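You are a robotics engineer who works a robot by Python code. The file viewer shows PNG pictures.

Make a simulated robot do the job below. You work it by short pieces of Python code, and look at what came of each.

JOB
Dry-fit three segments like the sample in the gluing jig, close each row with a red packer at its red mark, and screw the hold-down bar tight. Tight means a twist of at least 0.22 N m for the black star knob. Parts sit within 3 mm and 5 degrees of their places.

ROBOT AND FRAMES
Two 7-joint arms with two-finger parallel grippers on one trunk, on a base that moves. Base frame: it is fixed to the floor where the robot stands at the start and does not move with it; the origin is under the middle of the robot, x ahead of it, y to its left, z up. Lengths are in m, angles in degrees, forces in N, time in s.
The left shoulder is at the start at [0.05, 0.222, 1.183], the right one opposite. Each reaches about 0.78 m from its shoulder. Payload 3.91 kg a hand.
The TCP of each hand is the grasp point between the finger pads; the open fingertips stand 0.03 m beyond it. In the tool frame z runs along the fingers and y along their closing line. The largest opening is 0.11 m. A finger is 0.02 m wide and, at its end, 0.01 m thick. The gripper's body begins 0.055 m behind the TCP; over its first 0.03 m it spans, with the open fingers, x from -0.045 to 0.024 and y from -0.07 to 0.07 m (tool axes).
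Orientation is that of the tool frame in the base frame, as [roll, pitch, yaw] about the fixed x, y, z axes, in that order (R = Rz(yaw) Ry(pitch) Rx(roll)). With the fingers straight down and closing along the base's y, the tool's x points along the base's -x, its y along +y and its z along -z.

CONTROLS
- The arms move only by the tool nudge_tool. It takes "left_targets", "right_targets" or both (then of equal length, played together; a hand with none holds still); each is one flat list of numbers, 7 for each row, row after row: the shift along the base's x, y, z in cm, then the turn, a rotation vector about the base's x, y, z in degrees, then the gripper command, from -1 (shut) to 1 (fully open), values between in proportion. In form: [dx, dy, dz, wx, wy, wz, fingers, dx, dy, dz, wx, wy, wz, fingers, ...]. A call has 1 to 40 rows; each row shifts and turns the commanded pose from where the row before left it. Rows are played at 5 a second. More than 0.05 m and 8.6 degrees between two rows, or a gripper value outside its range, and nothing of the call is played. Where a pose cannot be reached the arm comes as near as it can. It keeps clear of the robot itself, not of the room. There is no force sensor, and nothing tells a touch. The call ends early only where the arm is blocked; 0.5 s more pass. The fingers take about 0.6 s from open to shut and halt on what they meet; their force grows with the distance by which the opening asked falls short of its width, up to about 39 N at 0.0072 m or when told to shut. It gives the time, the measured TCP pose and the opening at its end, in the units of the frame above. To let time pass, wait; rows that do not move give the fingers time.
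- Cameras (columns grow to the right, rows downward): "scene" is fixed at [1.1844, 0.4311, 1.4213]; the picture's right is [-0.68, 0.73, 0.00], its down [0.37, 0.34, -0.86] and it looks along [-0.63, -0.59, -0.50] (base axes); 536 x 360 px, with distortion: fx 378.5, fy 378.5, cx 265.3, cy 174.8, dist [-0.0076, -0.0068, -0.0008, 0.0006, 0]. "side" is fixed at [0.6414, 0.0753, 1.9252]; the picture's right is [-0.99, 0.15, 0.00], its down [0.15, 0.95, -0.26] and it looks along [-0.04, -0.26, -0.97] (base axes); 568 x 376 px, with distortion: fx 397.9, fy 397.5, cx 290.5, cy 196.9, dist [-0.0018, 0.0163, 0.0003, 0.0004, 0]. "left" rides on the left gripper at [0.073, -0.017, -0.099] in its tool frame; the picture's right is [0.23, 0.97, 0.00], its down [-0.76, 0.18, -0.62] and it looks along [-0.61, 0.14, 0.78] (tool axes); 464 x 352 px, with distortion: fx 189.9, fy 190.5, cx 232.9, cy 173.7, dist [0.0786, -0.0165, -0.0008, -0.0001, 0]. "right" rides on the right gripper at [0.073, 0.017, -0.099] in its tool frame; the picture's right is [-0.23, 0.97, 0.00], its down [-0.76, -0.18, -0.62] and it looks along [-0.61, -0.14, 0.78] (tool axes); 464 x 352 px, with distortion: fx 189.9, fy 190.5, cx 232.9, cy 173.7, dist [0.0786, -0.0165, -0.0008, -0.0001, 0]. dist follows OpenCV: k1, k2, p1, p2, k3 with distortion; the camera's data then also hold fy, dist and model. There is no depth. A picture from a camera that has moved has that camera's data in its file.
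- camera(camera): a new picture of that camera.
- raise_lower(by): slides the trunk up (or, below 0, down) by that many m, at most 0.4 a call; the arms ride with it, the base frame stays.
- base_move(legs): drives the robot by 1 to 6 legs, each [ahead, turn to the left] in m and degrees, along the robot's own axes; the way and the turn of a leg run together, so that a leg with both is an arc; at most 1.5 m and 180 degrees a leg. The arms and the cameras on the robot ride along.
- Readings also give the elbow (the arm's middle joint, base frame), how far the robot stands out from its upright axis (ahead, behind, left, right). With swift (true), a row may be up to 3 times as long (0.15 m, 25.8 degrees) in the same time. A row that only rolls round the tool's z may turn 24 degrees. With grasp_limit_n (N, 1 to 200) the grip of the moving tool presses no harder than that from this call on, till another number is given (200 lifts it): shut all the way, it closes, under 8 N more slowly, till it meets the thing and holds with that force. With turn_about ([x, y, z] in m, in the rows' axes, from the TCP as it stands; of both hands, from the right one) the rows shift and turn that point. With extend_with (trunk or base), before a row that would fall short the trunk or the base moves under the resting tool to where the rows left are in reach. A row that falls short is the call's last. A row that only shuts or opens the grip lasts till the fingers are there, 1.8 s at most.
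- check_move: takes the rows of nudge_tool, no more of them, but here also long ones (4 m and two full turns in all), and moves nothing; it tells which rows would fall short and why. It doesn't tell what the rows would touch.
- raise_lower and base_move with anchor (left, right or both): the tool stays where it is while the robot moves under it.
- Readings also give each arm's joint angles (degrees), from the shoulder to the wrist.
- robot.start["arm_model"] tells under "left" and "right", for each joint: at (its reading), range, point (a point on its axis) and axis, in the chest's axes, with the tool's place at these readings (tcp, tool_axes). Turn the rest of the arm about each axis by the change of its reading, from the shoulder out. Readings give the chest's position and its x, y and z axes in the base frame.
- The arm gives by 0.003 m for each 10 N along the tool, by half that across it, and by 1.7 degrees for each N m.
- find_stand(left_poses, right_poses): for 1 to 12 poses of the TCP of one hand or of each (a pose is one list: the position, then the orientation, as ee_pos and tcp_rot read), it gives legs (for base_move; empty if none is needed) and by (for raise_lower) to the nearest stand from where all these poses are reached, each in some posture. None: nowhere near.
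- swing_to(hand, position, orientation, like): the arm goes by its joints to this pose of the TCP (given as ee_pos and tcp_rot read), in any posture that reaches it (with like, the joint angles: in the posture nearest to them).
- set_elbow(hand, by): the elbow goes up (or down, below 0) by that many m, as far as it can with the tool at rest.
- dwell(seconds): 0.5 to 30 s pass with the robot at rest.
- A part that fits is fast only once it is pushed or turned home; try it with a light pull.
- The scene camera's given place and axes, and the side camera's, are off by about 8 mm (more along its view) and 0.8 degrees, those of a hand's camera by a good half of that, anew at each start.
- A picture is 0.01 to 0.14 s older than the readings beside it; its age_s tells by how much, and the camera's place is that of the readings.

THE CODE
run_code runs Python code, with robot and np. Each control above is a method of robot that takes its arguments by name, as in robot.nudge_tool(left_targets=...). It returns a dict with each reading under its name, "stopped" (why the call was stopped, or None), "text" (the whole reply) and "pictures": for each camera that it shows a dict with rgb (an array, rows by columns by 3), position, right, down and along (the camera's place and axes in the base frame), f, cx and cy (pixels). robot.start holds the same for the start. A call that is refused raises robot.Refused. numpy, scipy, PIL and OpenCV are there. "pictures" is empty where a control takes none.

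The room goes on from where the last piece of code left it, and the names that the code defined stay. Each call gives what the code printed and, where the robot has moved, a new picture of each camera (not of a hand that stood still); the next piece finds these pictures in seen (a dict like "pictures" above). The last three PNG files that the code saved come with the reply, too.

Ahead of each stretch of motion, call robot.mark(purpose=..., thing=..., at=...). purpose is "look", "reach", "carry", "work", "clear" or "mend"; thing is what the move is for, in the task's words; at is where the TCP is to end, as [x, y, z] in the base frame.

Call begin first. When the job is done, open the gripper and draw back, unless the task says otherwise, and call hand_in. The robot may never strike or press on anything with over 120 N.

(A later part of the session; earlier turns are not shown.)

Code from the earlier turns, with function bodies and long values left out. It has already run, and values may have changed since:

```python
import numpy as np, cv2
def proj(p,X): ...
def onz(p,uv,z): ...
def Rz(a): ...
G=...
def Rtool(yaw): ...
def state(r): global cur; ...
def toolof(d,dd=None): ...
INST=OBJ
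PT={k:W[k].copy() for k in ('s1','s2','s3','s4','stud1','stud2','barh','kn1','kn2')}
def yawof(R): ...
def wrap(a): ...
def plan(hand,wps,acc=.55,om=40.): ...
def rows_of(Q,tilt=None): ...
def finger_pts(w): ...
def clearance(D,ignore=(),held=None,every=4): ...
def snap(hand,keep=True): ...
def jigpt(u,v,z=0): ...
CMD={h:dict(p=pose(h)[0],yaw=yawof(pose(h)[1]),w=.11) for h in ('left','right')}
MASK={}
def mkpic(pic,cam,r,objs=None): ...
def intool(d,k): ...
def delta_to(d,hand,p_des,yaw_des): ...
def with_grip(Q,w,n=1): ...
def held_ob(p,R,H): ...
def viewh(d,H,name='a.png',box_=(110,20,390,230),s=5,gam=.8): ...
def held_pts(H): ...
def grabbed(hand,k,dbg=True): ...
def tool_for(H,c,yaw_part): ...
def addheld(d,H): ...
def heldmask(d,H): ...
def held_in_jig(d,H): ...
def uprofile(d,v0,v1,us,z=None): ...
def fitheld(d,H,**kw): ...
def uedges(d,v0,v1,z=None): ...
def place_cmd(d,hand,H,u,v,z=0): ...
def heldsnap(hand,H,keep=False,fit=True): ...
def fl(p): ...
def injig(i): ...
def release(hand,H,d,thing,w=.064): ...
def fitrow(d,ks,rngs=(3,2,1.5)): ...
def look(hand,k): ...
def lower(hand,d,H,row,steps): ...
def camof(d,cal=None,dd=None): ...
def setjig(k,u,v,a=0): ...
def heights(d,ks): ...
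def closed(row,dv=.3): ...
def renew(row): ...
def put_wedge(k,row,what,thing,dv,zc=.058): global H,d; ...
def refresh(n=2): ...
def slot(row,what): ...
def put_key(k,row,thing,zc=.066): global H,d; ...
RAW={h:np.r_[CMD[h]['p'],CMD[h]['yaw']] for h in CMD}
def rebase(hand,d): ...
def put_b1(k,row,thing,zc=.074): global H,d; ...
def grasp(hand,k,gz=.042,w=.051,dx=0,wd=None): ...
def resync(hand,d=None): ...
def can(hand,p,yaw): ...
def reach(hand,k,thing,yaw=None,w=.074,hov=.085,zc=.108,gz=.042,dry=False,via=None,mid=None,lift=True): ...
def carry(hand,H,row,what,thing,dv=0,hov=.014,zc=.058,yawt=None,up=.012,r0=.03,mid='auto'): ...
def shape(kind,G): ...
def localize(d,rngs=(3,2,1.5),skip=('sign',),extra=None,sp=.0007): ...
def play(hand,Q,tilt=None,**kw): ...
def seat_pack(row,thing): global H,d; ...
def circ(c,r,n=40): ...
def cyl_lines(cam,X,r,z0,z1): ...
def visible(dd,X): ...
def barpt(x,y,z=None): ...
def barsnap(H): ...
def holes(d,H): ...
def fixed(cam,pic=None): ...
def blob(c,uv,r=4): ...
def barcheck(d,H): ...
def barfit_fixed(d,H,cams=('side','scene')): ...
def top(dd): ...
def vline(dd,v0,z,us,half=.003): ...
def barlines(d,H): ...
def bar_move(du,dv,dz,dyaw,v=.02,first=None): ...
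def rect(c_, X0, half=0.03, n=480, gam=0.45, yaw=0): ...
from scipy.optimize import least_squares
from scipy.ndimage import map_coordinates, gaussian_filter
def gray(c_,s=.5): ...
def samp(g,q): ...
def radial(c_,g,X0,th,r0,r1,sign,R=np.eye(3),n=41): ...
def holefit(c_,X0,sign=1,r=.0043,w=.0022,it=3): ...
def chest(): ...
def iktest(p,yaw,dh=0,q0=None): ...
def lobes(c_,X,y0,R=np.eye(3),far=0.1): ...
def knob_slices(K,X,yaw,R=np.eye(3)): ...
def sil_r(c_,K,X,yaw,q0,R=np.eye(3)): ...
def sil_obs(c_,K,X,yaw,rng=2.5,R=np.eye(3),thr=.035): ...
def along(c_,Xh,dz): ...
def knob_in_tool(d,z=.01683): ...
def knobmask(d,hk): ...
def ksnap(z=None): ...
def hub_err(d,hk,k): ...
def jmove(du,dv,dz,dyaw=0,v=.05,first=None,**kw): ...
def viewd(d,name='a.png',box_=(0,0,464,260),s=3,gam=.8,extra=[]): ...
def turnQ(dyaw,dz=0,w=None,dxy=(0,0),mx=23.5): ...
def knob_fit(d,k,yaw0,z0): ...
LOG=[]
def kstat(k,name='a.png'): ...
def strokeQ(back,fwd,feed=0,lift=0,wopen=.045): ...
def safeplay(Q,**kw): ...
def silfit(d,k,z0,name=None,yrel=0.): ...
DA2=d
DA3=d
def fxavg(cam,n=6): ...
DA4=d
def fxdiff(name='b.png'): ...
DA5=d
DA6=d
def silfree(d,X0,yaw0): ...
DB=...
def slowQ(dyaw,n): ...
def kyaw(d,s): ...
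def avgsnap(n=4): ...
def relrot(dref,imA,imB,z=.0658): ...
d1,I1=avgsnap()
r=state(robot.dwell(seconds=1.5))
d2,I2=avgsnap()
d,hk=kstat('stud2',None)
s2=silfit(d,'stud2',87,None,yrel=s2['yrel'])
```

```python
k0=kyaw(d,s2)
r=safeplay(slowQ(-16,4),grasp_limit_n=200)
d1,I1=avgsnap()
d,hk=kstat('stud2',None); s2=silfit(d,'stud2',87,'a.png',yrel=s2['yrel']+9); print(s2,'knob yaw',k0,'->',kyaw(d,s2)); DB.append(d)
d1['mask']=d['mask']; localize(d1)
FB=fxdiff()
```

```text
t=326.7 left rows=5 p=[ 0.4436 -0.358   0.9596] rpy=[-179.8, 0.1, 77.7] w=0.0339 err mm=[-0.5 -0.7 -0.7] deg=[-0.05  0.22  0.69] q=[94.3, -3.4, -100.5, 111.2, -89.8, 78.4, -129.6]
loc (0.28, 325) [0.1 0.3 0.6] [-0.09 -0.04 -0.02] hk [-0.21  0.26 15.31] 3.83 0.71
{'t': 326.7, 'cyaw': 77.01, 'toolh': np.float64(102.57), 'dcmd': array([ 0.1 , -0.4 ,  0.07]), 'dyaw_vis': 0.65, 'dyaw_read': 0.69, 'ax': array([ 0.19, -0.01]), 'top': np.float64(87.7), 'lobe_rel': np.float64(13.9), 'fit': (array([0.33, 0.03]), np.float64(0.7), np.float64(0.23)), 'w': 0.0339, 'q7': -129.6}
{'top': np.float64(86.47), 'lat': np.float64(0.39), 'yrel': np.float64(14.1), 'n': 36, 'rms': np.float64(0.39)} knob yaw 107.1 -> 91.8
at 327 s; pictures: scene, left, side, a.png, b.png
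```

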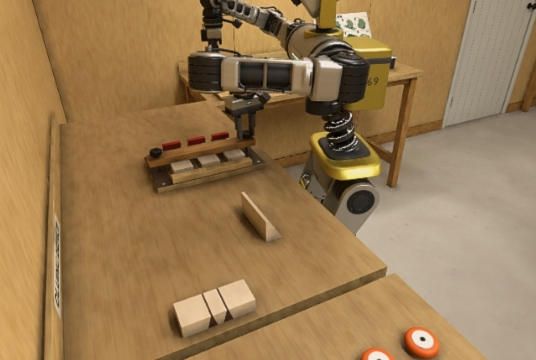

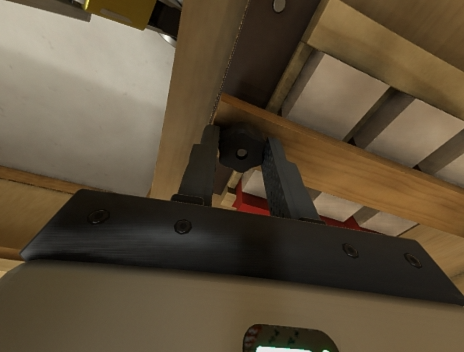

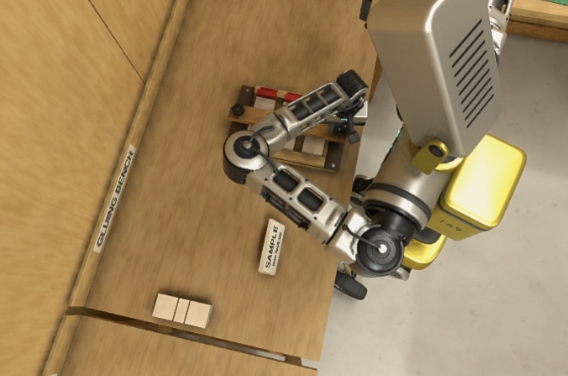

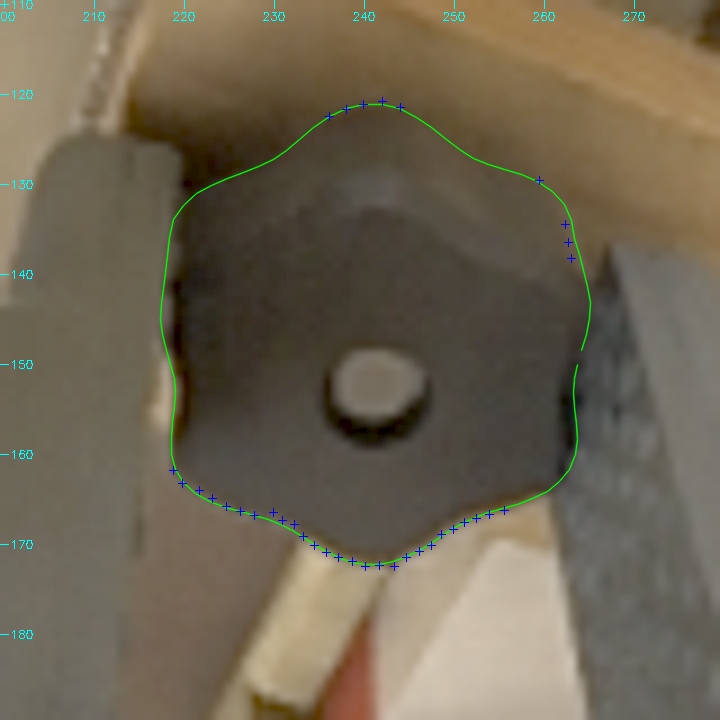

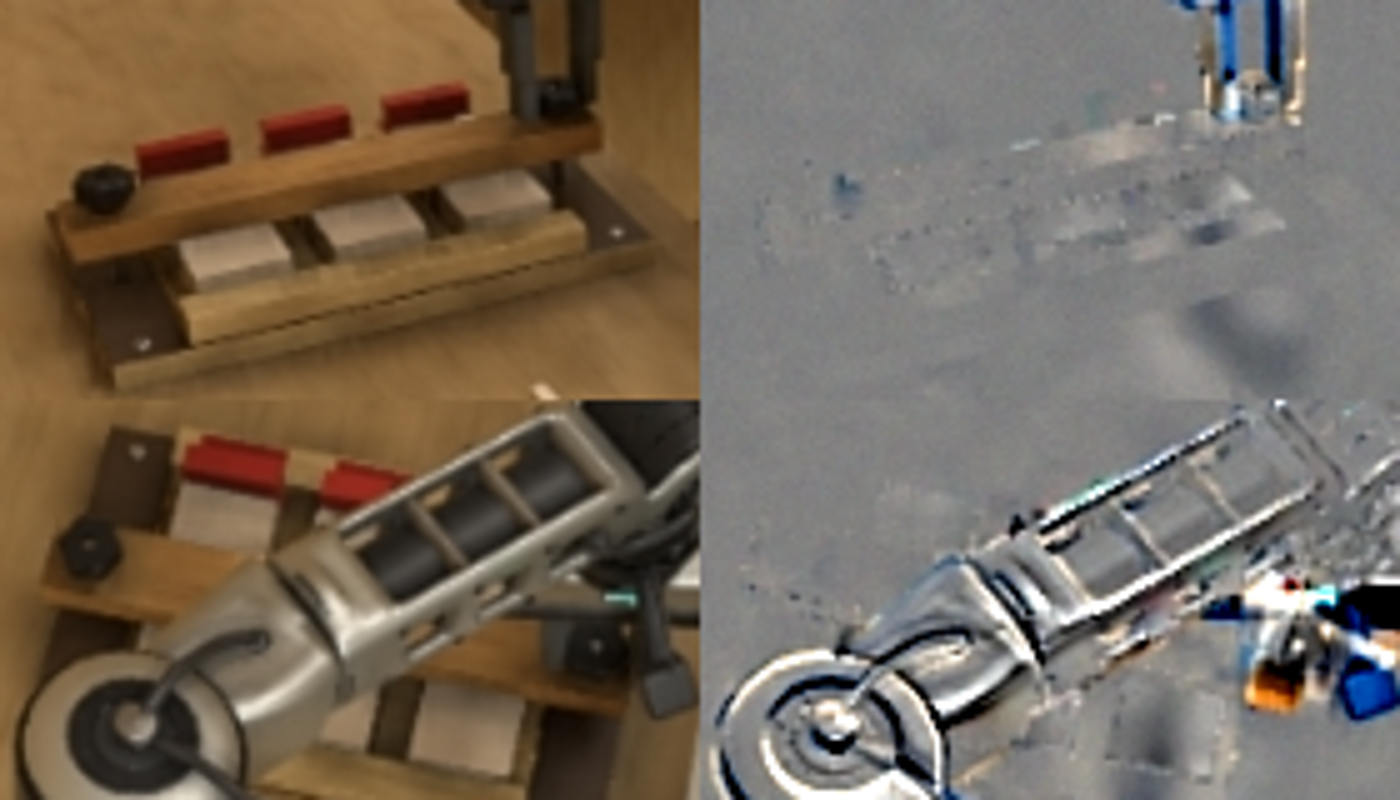

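```python
k0=kyaw(d,s2)
c=CMD['left']; Q=slowQ(-8,2)[1:]; r=safeplay(Q)
d1,I1=avgsnap()
d,hk=kstat('stud2',None); s2=silfit(d,'stud2',87,'a.png',yrel=s2['yrel']); print(s2,'knob yaw',k0,'->',kyaw(d,s2)); DB.append(d)
d1['mask']=d['mask']; localize(d1)
if LOG[-1]['dyaw_vis']>.6:
    p0=c['p'].copy(); y0=c['yaw']
    robot.mark(purpose='clear',thing='black star knob',at=[float(p0[0]),float(p0[1]),float(p0[2]+.04)])
    r=play('left',np.array([np.r_[p0,y0,0.],np.r_[p0,y0,.048]]))
    d2,I2=avgsnap(); print('spring-back',relrot(d1,I1,I2))
    d,hk=kstat('stud2',None); s2=silfit(d,'stud2',87,'a.png',yrel=s2['yrel']); print(s2,'knob yaw',kyaw(d,s2)); DB.append(d)
```

```text
t=327.5 left rows=2 p=[ 0.4435 -0.358   0.9597] rpy=[-179.9, 0.0, 70.1] w=0.0339 err mm=[-0.6 -0.7 -0.6] deg=[0.03 0.09 1.09] q=[94.3, -3.5, -100.4, 111.2, -89.9, 78.5, -137.2]
loc (0.36, 450) [-0.6  0.2  0.1] [-0.12  0.02  0.07] hk [ 0.29  0.13 15.31] 4.05 0.74
{'t': 327.5, 'cyaw': 69.01, 'toolh': np.float64(102.53), 'dcmd': array([ 0.09, -0.44,  0.03]), 'dyaw_vis': 1.13, 'dyaw_read': 1.09, 'ax': array([ 0.2 , -0.05]), 'top': np.float64(86.89), 'lobe_rel': np.float64(14.9), 'fit': (array([ 0.42, -0.02]), np.float64(0.74), np.float64(0.25)), 'w': 0.0339, 'q7': -137.2}
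{'top': np.float64(86.18), 'lat': np.float64(0.29), 'yrel': np.float64(16.5), 'n': 34, 'rms': np.float64(0.37)} knob yaw 91.8 -> 86.6
t=328.6 left rows=1 p=[ 0.4456 -0.3571  0.9623] rpy=[-179.9, 0.0, 69.1] w=0.0479 err mm=[1.5 0.2 2. ] deg=[0.04 0.09 0.09] q=[94.4, -3.3, -100.3, 111.3, -89.8, 78.6, -138.3]
spring-back (array([-1.079,  0.679,  0.579,  1.19 ,  0.995]), 6279)
loc (0.35, 420) [-1.  -0.1  0.2] [-0.1  -0.03 -0.02] hk [ 0.25 -0.62 15.31] 4.03 0.57
{'t': 328.6, 'cyaw': 69.01, 'toolh': np.float64(103.61), 'dcmd': array([0.86, 0.1 , 1.11]), 'dyaw_vis': 0.05, 'dyaw_read': 0.09, 'ax': array([0.98, 0.51]), 'top': np.float64(86.72), 'lobe_rel': np.float64(16.5), 'fit': (array([ 0.42, -0.03]), np.float64(0.58), np.float64(0.57)), 'w': 0.0479, 'q7': -138.3}
{'top': np.float64(86.35), 'lat': np.float64(0.39), 'yrel': np.float64(16.0), 'n': 63, 'rms': np.float64(0.3)} knob yaw 85.1
at 329 s; pictures: scene, left, side, a.png
```

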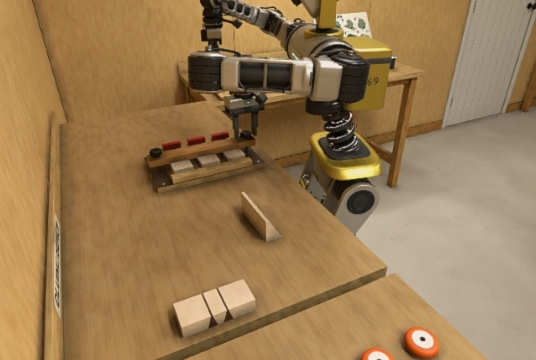

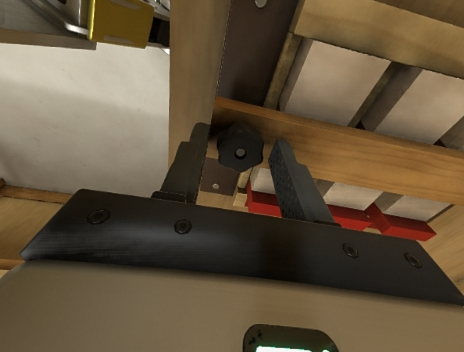

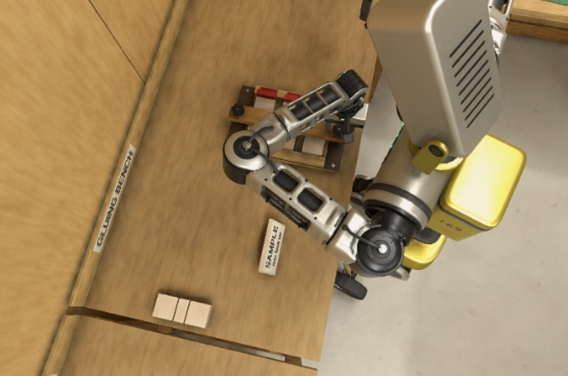

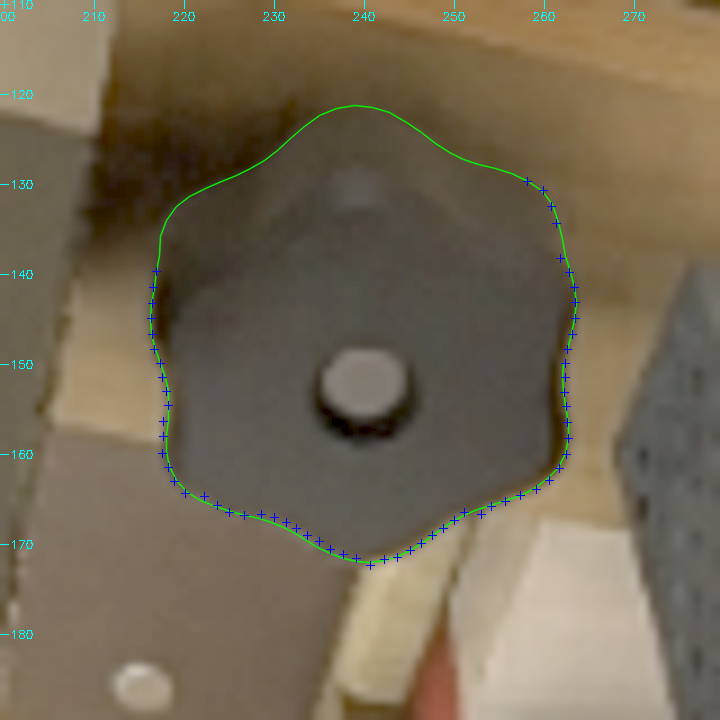

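```python
PT['kn2']=np.r_[PT['stud2'][:2],G['zt']+.087]
c=CMD['left']; p0=c['p'].copy(); y0=c['yaw']; off=c['p']-RAW['left'][:3]
tgt=np.r_[PT['stud1'][:2],G['zt']+.1025]-np.array([-.00085,.00069,-.0007])+off
yk=222.
wps=[dict(p=p0+[0,0,.04],yaw=y0+10,w=.05,v=.1,r=.02),dict(p=tgt+[0,0,.04],yaw=yk-4,w=.05,v=.25,r=.02),dict(p=tgt,yaw=yk,w=.048,v=.07)]
Q,Dn=plan('left',wps,om=42); print(len(Q),off*1000,clearance(Dn,every=2))
t_=robot.check_move(left_targets=fl(rows_of(Q).ravel()))['text']; print(t_)
cl=clearance(Dn,every=2)
if t_.startswith('every') and min(cl.values())>1.5:
    robot.mark(purpose='reach',thing='black star knob',at=[float(v) for v in tgt])
    r=play('left',Q)
    d,hk=kstat('stud1',None); s1=silfit(d,'stud1',87,'a.png'); print(s1,'knob yaw',kyaw(d,s1))
```

```text
23 [ 1.9225  2.3909 -1.3018] {'kn1': -1.4, 'kn2': -1.4, 'bar': 6.1, 'stud1': 13.0}
every row is in reach
at 329 s; pictures: scene, side
```

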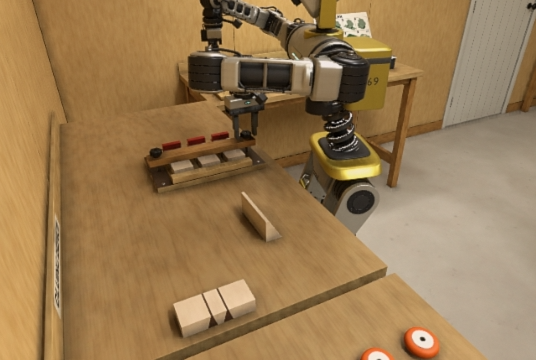

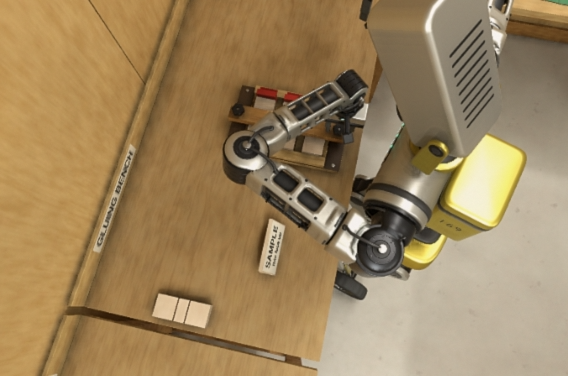

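```python
def cylclear(Dn,k):
    best=1e9
    for q in Dn:
        P=finger_pts(q[4])@Rtool(q[3]).T+q[:3]; rr=np.hypot(*(P[:,:2]-PT[k][:2]).T)-.018; h=P[:,2]-PT[k][2]
        dist=np.where((rr>0)&(h>0),np.hypot(rr,h),np.maximum(rr,h)); best=min(best,dist.min())
    return round(best*1000,1)
cc=[cylclear(Dn,k) for k in ('kn1','kn2')]; print(cc,clearance(Dn,ignore=('kn1','kn2'),every=2))
if min(cc)>2.5:
    robot.mark(purpose='reach',thing='black star knob',at=[float(v) for v in tgt])
    r=play('left',Q)
    d,hk=kstat('stud1',None); s1=silfit(d,'stud1',87,'a.png'); print(s1,'knob yaw',kyaw(d,s1))
```

```text
[np.float64(5.6), np.float64(6.0)] {'bar': 6.1, 'stud1': 13.0, 'stud2': 13.6, 'w4': 25.7}
t=333.6 left rows=22 p=[ 0.7073 -0.4575  0.9615] rpy=[179.7, 0.2, -138.2] w=0.0485 err mm=[-0.   0.2  1.8] deg=[ 0.36  0.05 -0.2 ] q=[93.7, 5.6, -104.1, 64.2, -80.4, 79.6, -42.4]
loc (0.22, 259) [-0.2 -0.1 -1. ] [-0.09  0.12  0.04] hk [ 0.09  0.6  15.32] 2.26 1.15
{'t': 333.6, 'cyaw': 222.0, 'toolh': np.float64(102.49), 'dcmd': array([-0.08, -0.92,  0.6 ]), 'dyaw_vis': -0.1, 'dyaw_read': -0.2, 'ax': array([2.62, 0.86]), 'top': np.float64(87.69), 'lobe_rel': np.float64(27.3), 'fit': (array([-0.15,  0.08]), np.float64(0.72), np.float64(1.61)), 'w': 0.0485, 'q7': -42.4}
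{'top': np.float64(86.81), 'lat': np.float64(0.29), 'yrel': np.float64(-0.3), 'n': 77, 'rms': np.float64(0.35)} knob yaw 221.6
at 334 s; pictures: scene, left, side, a.png
```

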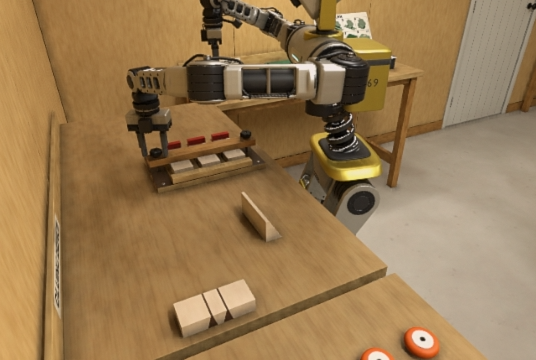

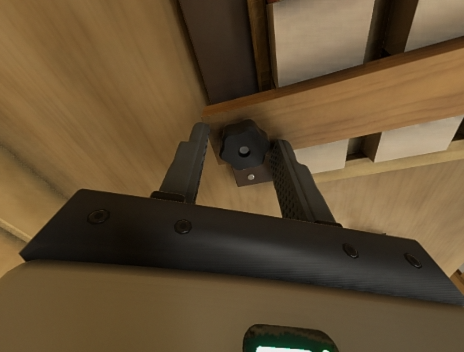

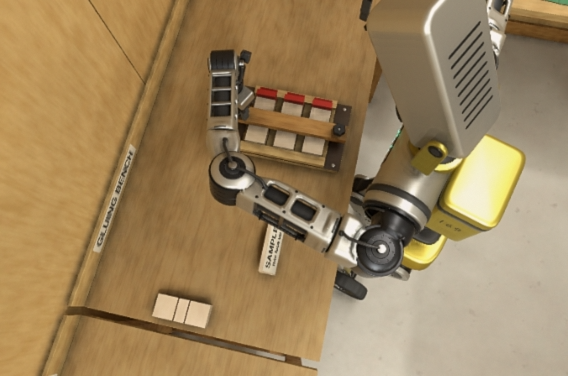

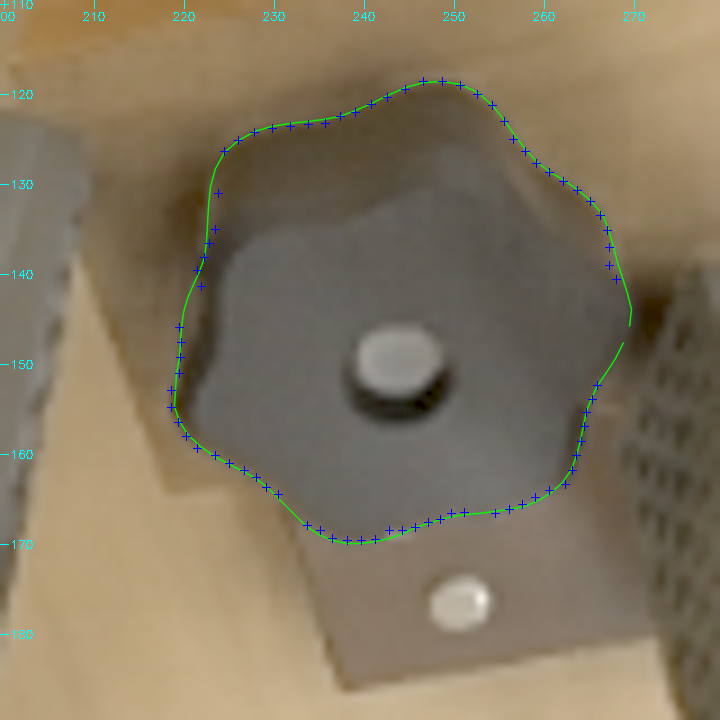

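```python
c=CMD['left']; p0=c['p'].copy(); y0=c['yaw']; p1=p0+[-.0024,-.0008,-.0003]
r=play('left',np.array([np.r_[p0,y0,c['w']],np.r_[p1,y0,.044],np.r_[p1,y0,0.]]))
robot.mark(purpose='work',thing='black star knob',at=[float(v) for v in p1])
s=np.cumsum([0,10,18,14,8,6,4.]); Q=np.c_[np.tile(p1,(7,1))-np.c_[0*s,0*s,s/60*.0003],y0-s,0*s]
r=safeplay(Q)
d,hk=kstat('stud1',None); s1=silfit(d,'stud1',87,'a.png'); print(s1,'knob yaw',kyaw(d,s1))
```

```text
t=334.6 left rows=2 p=[ 0.7062 -0.4573  0.96  ] rpy=[179.7, 0.3, -137.9] w=0.0348 err mm=[1.3 1.2 0.6] deg=[ 0.42 -0.02  0.1 ] q=[93.8, 5.5, -104.1, 64.4, -80.5, 79.7, -42.1]
t=336.2 left rows=6 p=[ 0.7061 -0.4597  0.9607] rpy=[179.9, 0.2, 162.7] w=0.0348 err mm=[ 1.2 -1.2  1.6] deg=[ 0.03 -0.22  0.7 ] q=[92.4, 5.8, -101.5, 64.6, -83.3, 80.8, -100.8]
loc (0.21, 240) [-0.1 -0.4 -0.4] [-0.16 -0.05  0.01] hk [ 1.34  0.38 15.31] 3.62 0.64
{'t': 336.2, 'cyaw': 162.0, 'toolh': np.float64(102.56), 'dcmd': array([ 1.22, -1.77,  1.27]), 'dyaw_vis': 0.66, 'dyaw_read': 0.7, 'ax': array([ 1.72, -0.91]), 'top': np.float64(88.03), 'lobe_rel': np.float64(-0.8), 'fit': (array([ 0.  , -0.15]), np.float64(0.64), np.float64(0.36)), 'w': 0.0348, 'q7': -100.8}
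{'top': np.float64(86.87), 'lat': np.float64(-0.1), 'yrel': np.float64(-0.1), 'n': 54, 'rms': np.float64(0.17)} knob yaw 162.6
at 336 s; pictures: scene, left, side, a.png
```

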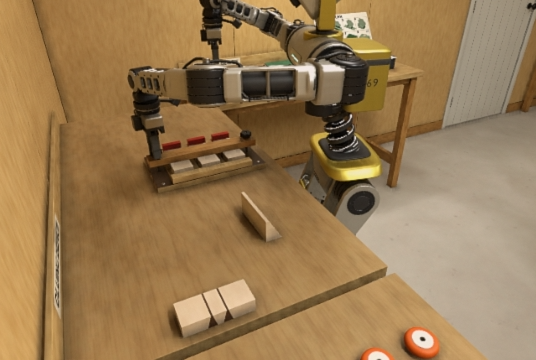

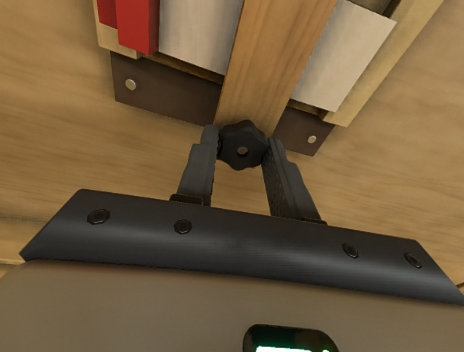

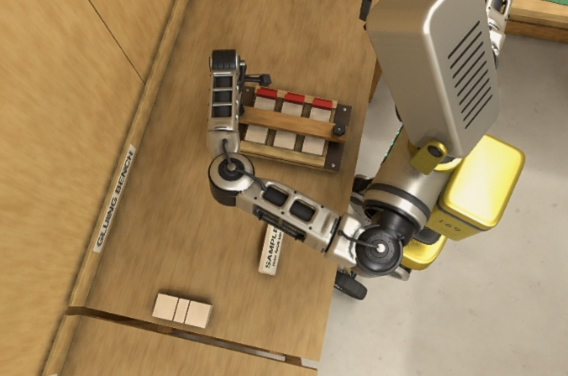

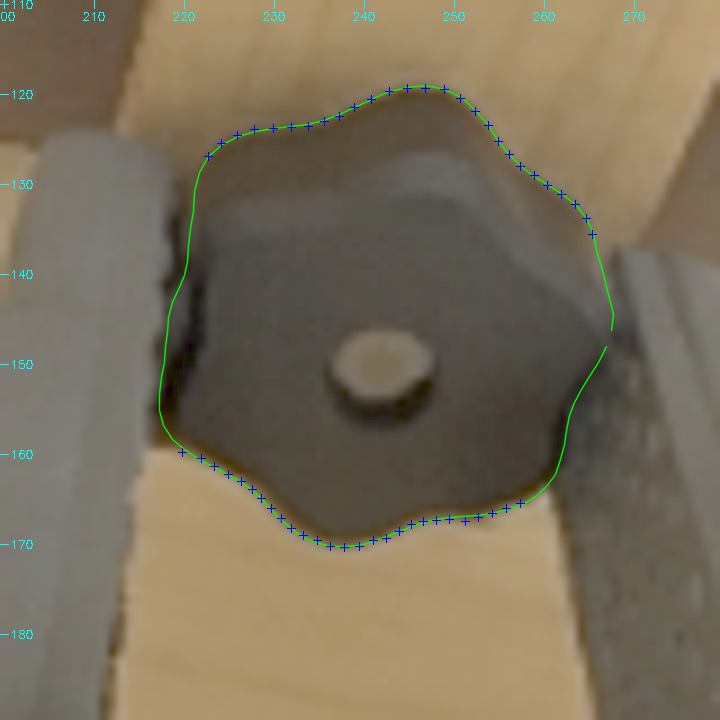

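```python
k0=kyaw(d,s1)
r=safeplay(slowQ(-11,3)[1:])
d1,I1=avgsnap()
d,hk=kstat('stud1',None); s1=silfit(d,'stud1',87,'a.png',yrel=s1['yrel']); print(s1,'knob yaw',k0,'->',kyaw(d,s1))
d1['mask']=d['mask']; localize(d1)
```

```text
t=337.0 left rows=3 p=[ 0.7058 -0.46    0.9607] rpy=[179.8, 0.5, 151.9] w=0.0348 err mm=[ 0.9 -1.5  1.6] deg=[-0.06 -0.53  0.9 ] q=[92.8, 5.7, -102.4, 64.7, -82.8, 80.1, -111.5]
loc (0.21, 240) [-0.2 -0.2 -0.2] [-0.23  0.06  0.13] hk [ 1.29  0.27 15.3 ] 3.68 0.62
{'t': 337.0, 'cyaw': 151.0, 'toolh': np.float64(102.56), 'dcmd': array([ 0.95, -1.93,  1.26]), 'dyaw_vis': 0.98, 'dyaw_read': 0.9, 'ax': array([ 1.53, -1.16]), 'top': np.float64(87.99), 'lobe_rel': np.float64(0.5), 'fit': (array([-0.04, -0.19]), np.float64(0.62), np.float64(0.44)), 'w': 0.0348, 'q7': -111.5}
{'top': np.float64(86.81), 'lat': np.float64(-0.03), 'yrel': np.float64(-0.1), 'n': 53, 'rms': np.float64(0.2)} knob yaw 162.6 -> 151.9
at 337 s; pictures: scene, left, side, a.png
```

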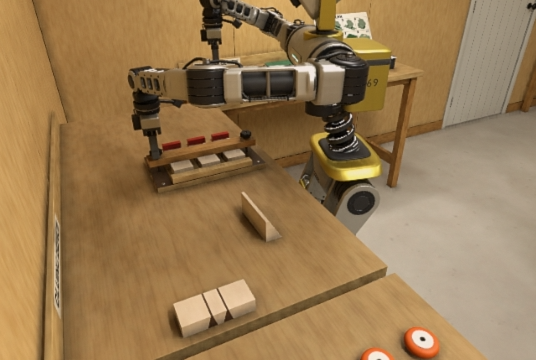

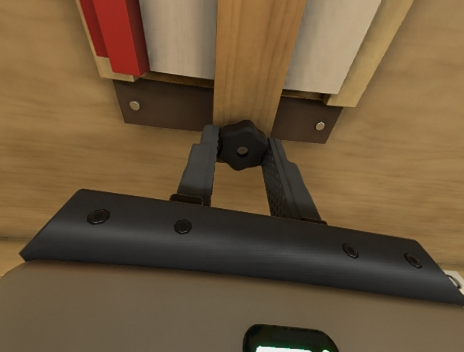

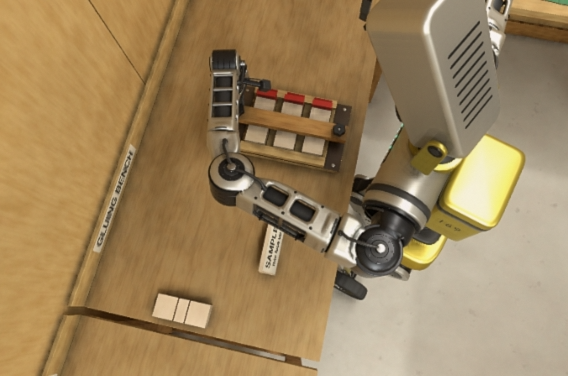

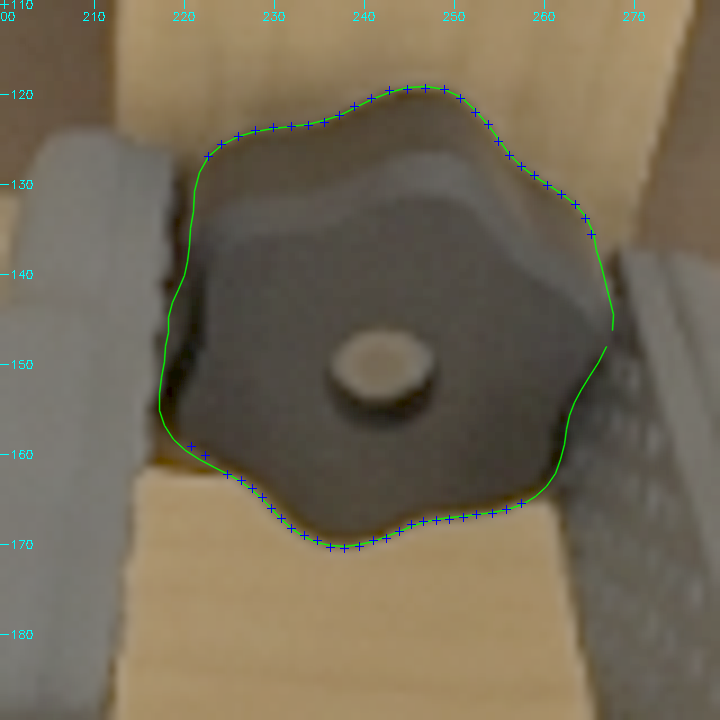

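```python
k0=kyaw(d,s1)
r=safeplay(slowQ(-9,3)[1:])
d1,I1=avgsnap()
d,hk=kstat('stud1',None); s1=silfit(d,'stud1',87,'a.png',yrel=s1['yrel']); print(s1,'knob yaw',k0,'->',kyaw(d,s1))
d1['mask']=d['mask']; localize(d1)
if LOG[-1]['dyaw_vis']>.9:
    c=CMD['left']; p0=c['p'].copy(); y0=c['yaw']
    robot.mark(purpose='clear',thing='black star knob',at=[float(p0[0]),float(p0[1]),float(p0[2]+.12)])
    r=play('left',np.array([np.r_[p0,y0,0.],np.r_[p0,y0,.05]]))
    d2,I2=avgsnap(); print('spring-back',relrot(d1,I1,I2))
    d,hk=kstat('stud1',None); s1=silfit(d,'stud1',87,'a.png',yrel=s1['yrel']); print(s1,'knob yaw',kyaw(d,s1))
    viewd(d,'b.png')
```

```text
t=337.8 left rows=3 p=[ 0.7065 -0.461   0.9606] rpy=[179.9, 0.5, 142.9] w=0.0348 err mm=[ 1.6 -2.5  1.5] deg=[-0.23 -0.46  0.9 ] q=[92.7, 5.8, -102.1, 64.8, -83.0, 80.2, -120.5]
loc (0.23, 240) [-1.1 -0.8 -0. ] [-0.2   0.09 -0.1 ] hk [ 1.35  0.43 15.3 ] 3.72 0.78
{'t': 337.8, 'cyaw': 142.0, 'toolh': np.float64(102.47), 'dcmd': array([ 0.88, -2.14,  1.17]), 'dyaw_vis': 0.72, 'dyaw_read': 0.9, 'ax': array([ 1.4 , -1.41]), 'top': np.float64(88.08), 'lobe_rel': np.float64(0.1), 'fit': (array([-0.01, -0.03]), np.float64(0.7), np.float64(0.53)), 'w': 0.0348, 'q7': -120.5}
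{'top': np.float64(86.87), 'lat': np.float64(-0.01), 'yrel': np.float64(-0.1), 'n': 54, 'rms': np.float64(0.23)} knob yaw 151.9 -> 142.6
at 338 s; pictures: scene, left, side, a.png
```

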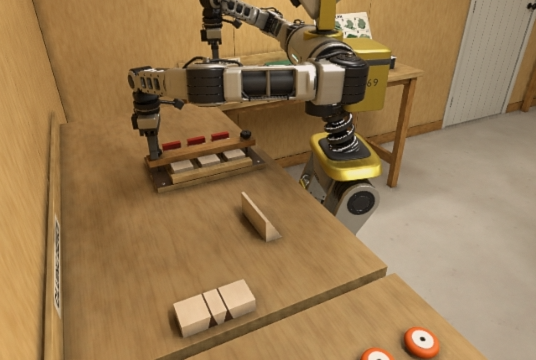

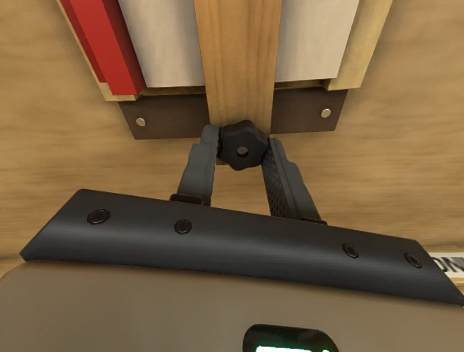

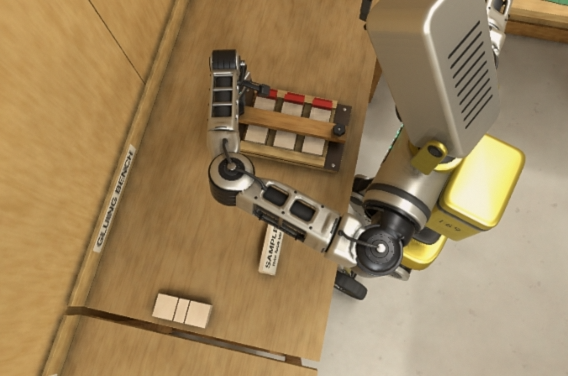

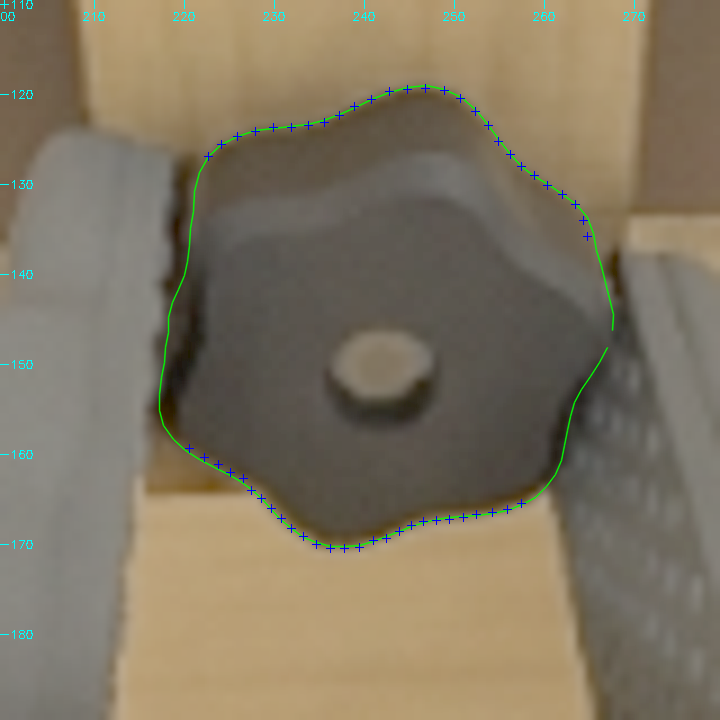

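```python
DC=d
def tipdepth(d,k,z0,yrel):
    c_=camof(d); p,R=toolof(d); S=PT[k].copy(); yt=yawof(R); g=gray(c_,.4)
    # hole rim on its far (dark) half and stud disc on its far half: both edges of the dark crescent
    az=np.arctan2(*(S-c_['position'])[[1,0]]); th=az+np.radians(np.arange(-50,51,4.))
    s=silfit(d,k,z0,None,yrel); top=G['zt']+s['top']/1000; Xk=np.array([S[0],S[1],top])+R[:,1]*s['lat']/1000
    Xs=np.array([S[0],S[1],S[2]])+R[:,1]*s['lat']/1000
    th2=np.radians(np.arange(0,360,8.)); X=Xs.copy()
    for _ in range(3):
        rr,st=radial(c_,g,X,th2,.002,.0046,-1); w=np.cos(th2-az)>-.2
        o=least_squares(lambda q:(q[0]*np.cos(th2)+q[1]*np.sin(th2)+3.25-rr*1000)[w],[0,0],loss='soft_l1',f_scale=.1); X[:2]+=o.x/1000
    # top height where the knob's centre ray meets the vertical through the stud disc centre
    v=Xk-c_['position']; t=((X[:2]-c_['position'][:2])@v[:2])/(v[:2]@v[:2]); Z_=(c_['position']+t*v)[2]
    return round((Z_-S[2])*1000,2),round(np.sqrt(np.mean(o.fun**2)),2),s['top'],round(float(np.median(st[w])),2)
print('knob1')
for dd,ang,z0,yr in ((DA2,612,90,0),(DA3,912,89,0),(DA4,1212,88,0),(DA5,1392,87,1),(DA6,1392,87,1),(DC,1471,87,0)):
    t=tipdepth(dd,'stud1',z0,yr); print(ang,t,'start depth',round(t[0]+ang/360*1.25,2))
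print('knob2')
for dd,ang,z0,yr in zip(DB[1:],(612,912,1212,1392,1447,1453,1468,1474,1474),(89,88,87,88,87,87,87,87,87),(1,1,1,0,4,14,14,16,16)):
    t=tipdepth(dd,'stud2',z0,yr); print(ang,t,'start depth',round(t[0]+ang/360*1.25,2))
ims=[]
for dd in (DA6,DC,DB[4],DB[5],DB[-1]):
    c_=camof(dd); k='stud1' if dd in [DA6,DC] and (dd is DA6 or dd is DC) else 'stud2'
    break
```

```text
knob1
612 (np.float64(5.6), np.float64(0.32), np.float64(89.98), 0.09) start depth 7.72
912 (np.float64(4.76), np.float64(0.4), np.float64(88.93), 0.11) start depth 7.93
1212 (np.float64(3.35), np.float64(0.31), np.float64(88.0), 0.17) start depth 7.56
1392 (np.float64(2.55), np.float64(0.12), np.float64(86.86), 0.27) start depth 7.38
1392 (np.float64(2.6), np.float64(0.14), np.float64(86.86), 0.32) start depth 7.43
1471 (np.float64(2.67), np.float64(0.3), np.float64(86.87), 0.22) start depth 7.78
knob2
612 (np.float64(5.51), np.float64(0.46), np.float64(88.89), 0.28) start depth 7.64
912 (np.float64(4.08), np.float64(0.17), np.float64(87.94), 0.35) start depth 7.25
1212 (np.float64(3.22), np.float64(0.11), np.float64(86.98), 0.43) start depth 7.43
1392 (np.float64(2.47), np.float64(0.1), np.float64(88.01), 0.26) start depth 7.3
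1447 (np.float64(2.38), np.float64(0.15), np.float64(86.88), 0.25) start depth 7.4
1453 (np.float64(2.37), np.float64(0.2), np.float64(86.6), 0.25) start depth 7.42
1468 (np.float64(2.24), np.float64(0.16), np.float64(86.47), 0.28) start depth 7.34
1474 (np.float64(2.17), np.float64(0.14), np.float64(86.18), 0.32) start depth 7.29
1474 (np.float64(2.43), np.float64(0.07), np.float64(86.35), 0.33) start depth 7.55
at 338 s; pictures: none, as the robot has not moved
```

```python
c=CMD['left']; p0=c['p'].copy(); y0=c['yaw']
r=play('left',np.array([np.r_[p0,y0,0.],np.r_[p0,y0,.046]]))
d2,I2=avgsnap(); print('spring-back',relrot(d1,I1,I2))
d,hk=kstat('stud1',None); s1=silfit(d,'stud1',87,'a.png',yrel=s1['yrel']); print(s1,'knob yaw',kyaw(d,s1)); print(tipdepth(d,'stud1',87,s1['yrel']))
```

```text
t=338.4 left rows=1 p=[ 0.7038 -0.4585  0.96  ] rpy=[179.8, 0.2, 142.3] w=0.0458 err mm=[-1.1 -0.   0.9] deg=[ 0.04 -0.28  0.3 ] q=[92.6, 5.9, -102.1, 65.0, -82.7, 80.5, -121.0]
spring-back (array([-0.695, -2.013,  2.4  ,  0.097,  1.004]), 5615)
loc (0.21, 236) [-0.2  0.2  0.5] [-0.15  0.02 -0.13] hk [-1.46 -0.13 15.32] 3.75 0.59
{'t': 338.4, 'cyaw': 142.0, 'toolh': np.float64(102.48), 'dcmd': array([-1.07, -0.1 ,  1.19]), 'dyaw_vis': 0.11, 'dyaw_read': 0.3, 'ax': array([-0.61,  0.76]), 'top': np.float64(87.89), 'lobe_rel': np.float64(-0.3), 'fit': (array([-0.02, -0.05]), np.float64(0.59), np.float64(0.41)), 'w': 0.0458, 'q7': -121.0}
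{'top': np.float64(86.83), 'lat': np.float64(-0.0), 'yrel': np.float64(0.6), 'n': 77, 'rms': np.float64(0.42)} knob yaw 142.7
(np.float64(2.69), np.float64(0.16), np.float64(86.83), 0.23)
at 338 s; pictures: scene, left, side, a.png
```

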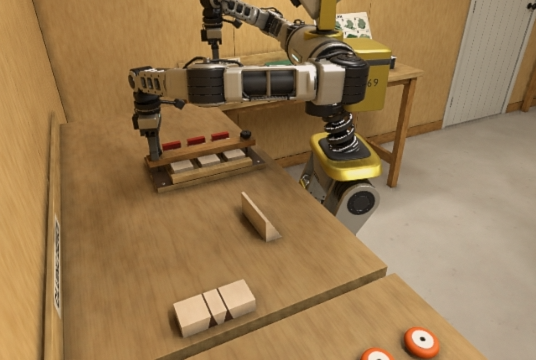

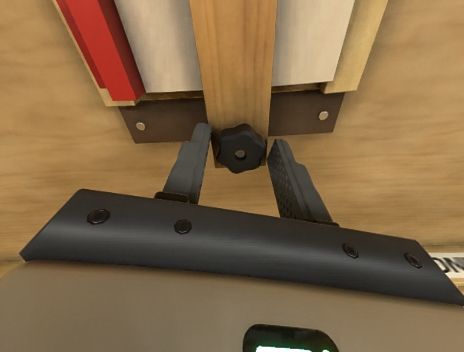

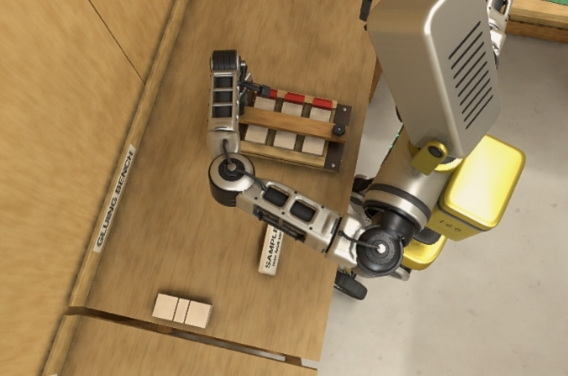

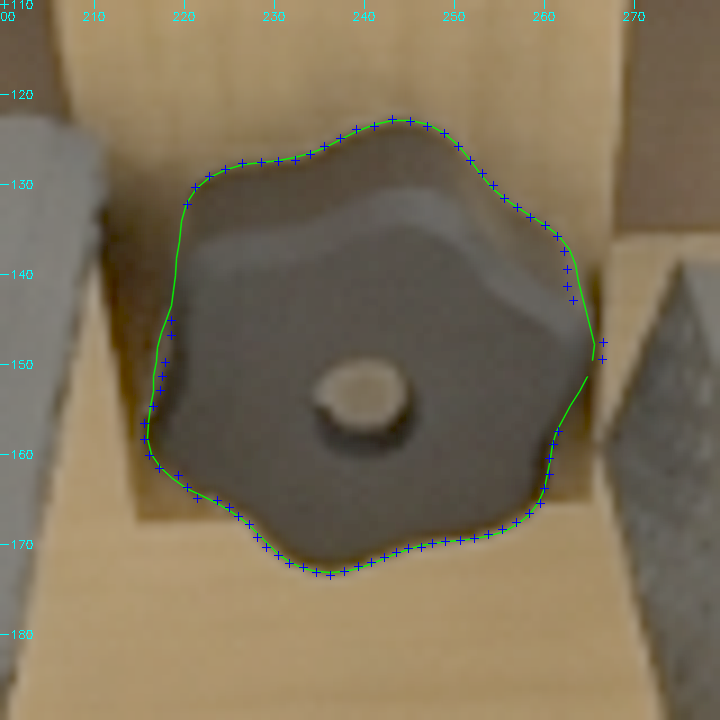

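```python
robot.mark(purpose='work',thing='black star knob',at=[float(v) for v in np.r_[PT['stud1'][:2],G['zt']+.1025]])
r=safeplay(turnQ(60.6,dxy=(.5,-.5)))
d,hk=kstat('stud1',None); ax=LOG[-1]['ax']; s1=silfit(d,'stud1',87,None); k0=kyaw(d,s1); print(s1,k0)
c=CMD['left']; p0=c['p'].copy(); y0=c['yaw']; rows=[np.r_[p0,y0,c['w']]]
if np.hypot(*ax)>.8: p0=p0-np.r_[ax,0]/1000*.8; rows.append(np.r_[p0,y0,.042])
rows.append(np.r_[p0,y0,0.])
r=play('left',np.array(rows),grasp_limit_n=14)
d,hk=kstat('stud1',None)
r=safeplay(slowQ(-20,3)[1:])
d,hk=kstat('stud1',None)
cand=[silfit(d,'stud1',87,None,yrel=y) for y in (0,10,20)]; s1=min(cand,key=lambda s:s['rms']/s['n']); silfit(d,'stud1',87,'a.png',yrel=s1['yrel']); print(cand,'knob yaw',k0,'->',kyaw(d,s1))
```

```text
t=339.6 left rows=4 p=[ 0.7043 -0.4597  0.9598] rpy=[179.7, 0.0, -157.1] w=0.0458 err mm=[-1.1 -0.7  0.7] deg=[0.28 0.12 0.3 ] q=[93.2, 5.3, -103.2, 64.1, -81.2, 80.1, -61.1]
loc (0.32, 201) [-0.4 -0.6  0.9] [-0.03 -0.18 -0.09] hk [-1.23  1.   15.32] 3.68 0.82
{'t': 339.6, 'cyaw': 202.6, 'toolh': np.float64(102.8), 'dcmd': array([-1.36, -1.75,  1.5 ]), 'dyaw_vis': 0.16, 'dyaw_read': 0.3, 'ax': array([-0.47, -1.26]), 'top': np.float64(87.9), 'lobe_rel': np.float64(0.7), 'fit': (array([ 0.06, -0.07]), np.float64(0.82), np.float64(1.16)), 'w': 0.0458, 'q7': -61.1}
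{'top': np.float64(86.88), 'lat': np.float64(0.02), 'yrel': np.float64(0.3), 'n': 78, 'rms': np.float64(0.38)} 203.1
t=340.9 left rows=2 p=[ 0.7065 -0.4595  0.9627] rpy=[179.9, -0.1, -157.3] w=0.0354 err mm=[ 0.7 -1.5  3.6] deg=[0.05 0.13 0.1 ] q=[93.3, 5.7, -103.2, 64.7, -81.4, 79.9, -60.9]
loc (0.3, 207) [-1.7  0.2 -0.5] [-0.08 -0.27 -0.06] hk [ 0.11  0.13 15.31] 3.67 0.57
{'t': 340.9, 'cyaw': 202.6, 'toolh': np.float64(103.25), 'dcmd': array([-1.01, -1.71,  1.95]), 'dyaw_vis': 0.08, 'dyaw_read': 0.1, 'ax': array([ 0.28, -0.3 ]), 'top': np.float64(87.86), 'lobe_rel': np.float64(1.9), 'fit': (array([ 0.16, -0.19]), np.float64(0.57), np.float64(0.9)), 'w': 0.0354, 'q7': -60.9}
t=342.1 left rows=3 p=[ 0.7063 -0.4594  0.9602] rpy=[-179.8, 0.4, -176.8] w=0.0345 err mm=[ 0.5 -1.4  1.1] deg=[-0.18 -0.41  0.6 ] q=[92.9, 6.0, -102.4, 65.1, -82.5, 80.2, -80.3]
loc (0.17, 222) [ 0.1 -0.1  0. ] [-0.09  0.01 -0.2 ] hk [ 1.14  0.31 15.31] 3.65 0.63
{'t': 342.1, 'cyaw': 182.6, 'toolh': np.float64(102.96), 'dcmd': array([-0.15, -1.59,  1.66]), 'dyaw_vis': 0.34, 'dyaw_read': 0.6, 'ax': array([ 1.22, -0.27]), 'top': np.float64(87.68), 'lobe_rel': np.float64(18.8), 'fit': (array([ 0., -0.]), np.float64(0.63), np.float64(0.14)), 'w': 0.0345, 'q7': -80.3}
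[{'top': np.float64(86.67), 'lat': np.float64(-0.15), 'yrel': np.float64(18.6), 'n': 54, 'rms': np.float64(0.13)}, {'top': np.float64(86.67), 'lat': np.float64(-0.15), 'yrel': np.float64(18.6), 'n': 54, 'rms': np.float64(0.13)}, {'top': np.float64(86.67), 'lat': np.float64(-0.15), 'yrel': np.float64(18.6), 'n': 54, 'rms': np.float64(0.13)}] knob yaw 203.1 -> 201.5
at 342 s; pictures: scene, left, side, a.png
```

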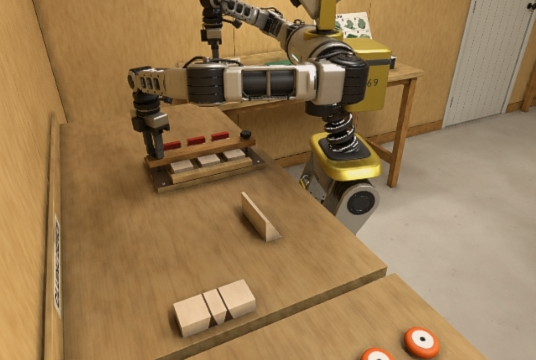

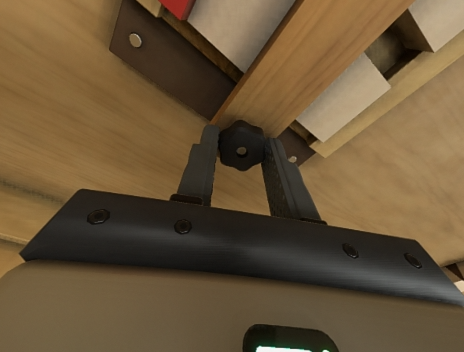

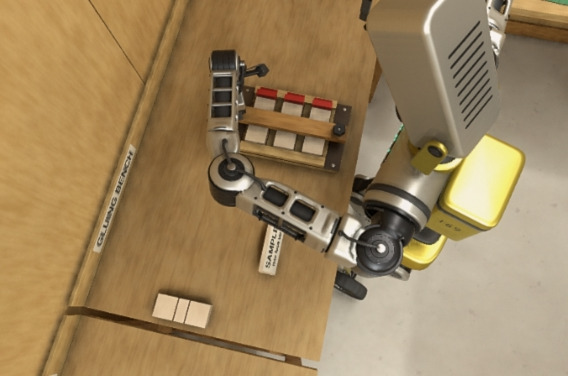

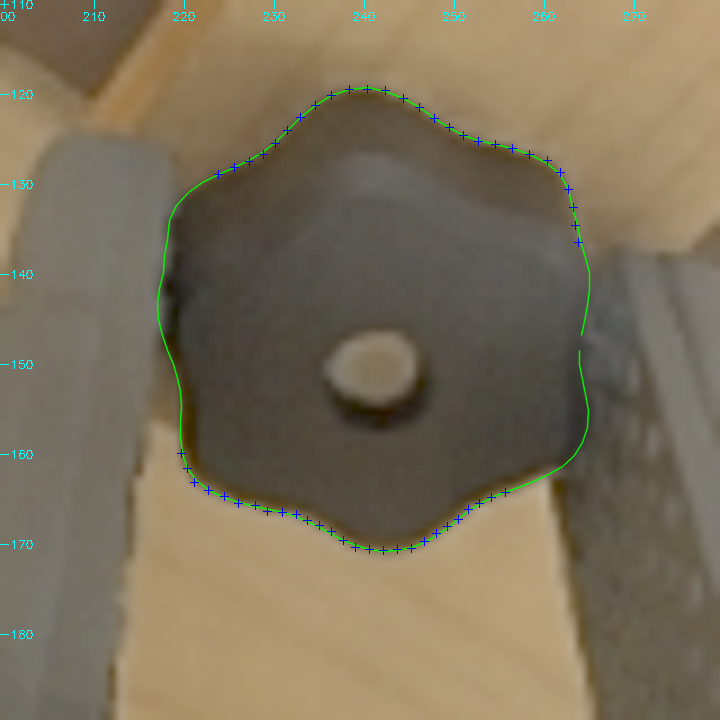

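```python
k0=kyaw(d,s1)
Q=slowQ(-14,4); Q=np.vstack([Q[:1],Q[:1],Q]); r=safeplay(Q,grasp_limit_n=200)
d1,I1=avgsnap()
d,hk=kstat('stud1',None)
cand=[silfit(d,'stud1',87,None,yrel=s1['yrel']+y) for y in (0,10)]; s1=min(cand,key=lambda s:s['rms']/s['n']); silfit(d,'stud1',87,'a.png',yrel=s1['yrel']); print(cand,'knob yaw',k0,'->',kyaw(d,s1))
d1['mask']=d['mask']; localize(d1)
```

```text
t=343.7 left rows=7 p=[ 0.7063 -0.4599  0.9602] rpy=[-179.9, 0.1, 169.5] w=0.0343 err mm=[ 0.5 -1.9  1.1] deg=[-0.12 -0.08  0.9 ] q=[92.4, 6.0, -101.8, 64.7, -82.9, 80.5, -94.2]
loc (0.21, 231) [-0.9  0.2  0.1] [-0.21 -0.02 -0.08] hk [ 1.17  0.3  15.31] 3.7 0.67
{'t': 343.7, 'cyaw': 168.6, 'toolh': np.float64(102.87), 'dcmd': array([-0.08, -1.8 ,  1.58]), 'dyaw_vis': 0.8, 'dyaw_read': 0.9, 'ax': array([ 1.22, -0.55]), 'top': np.float64(87.75), 'lobe_rel': np.float64(19.0), 'fit': (array([ 0.01, -0.04]), np.float64(0.68), np.float64(0.14)), 'w': 0.0343, 'q7': -94.2}
[{'top': np.float64(86.71), 'lat': np.float64(-0.18), 'yrel': np.float64(18.8), 'n': 54, 'rms': np.float64(0.16)}, {'top': np.float64(86.71), 'lat': np.float64(-0.18), 'yrel': np.float64(18.8), 'n': 54, 'rms': np.float64(0.16)}] knob yaw 201.5 -> 188.2
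at 344 s; pictures: scene, left, side, a.png
```

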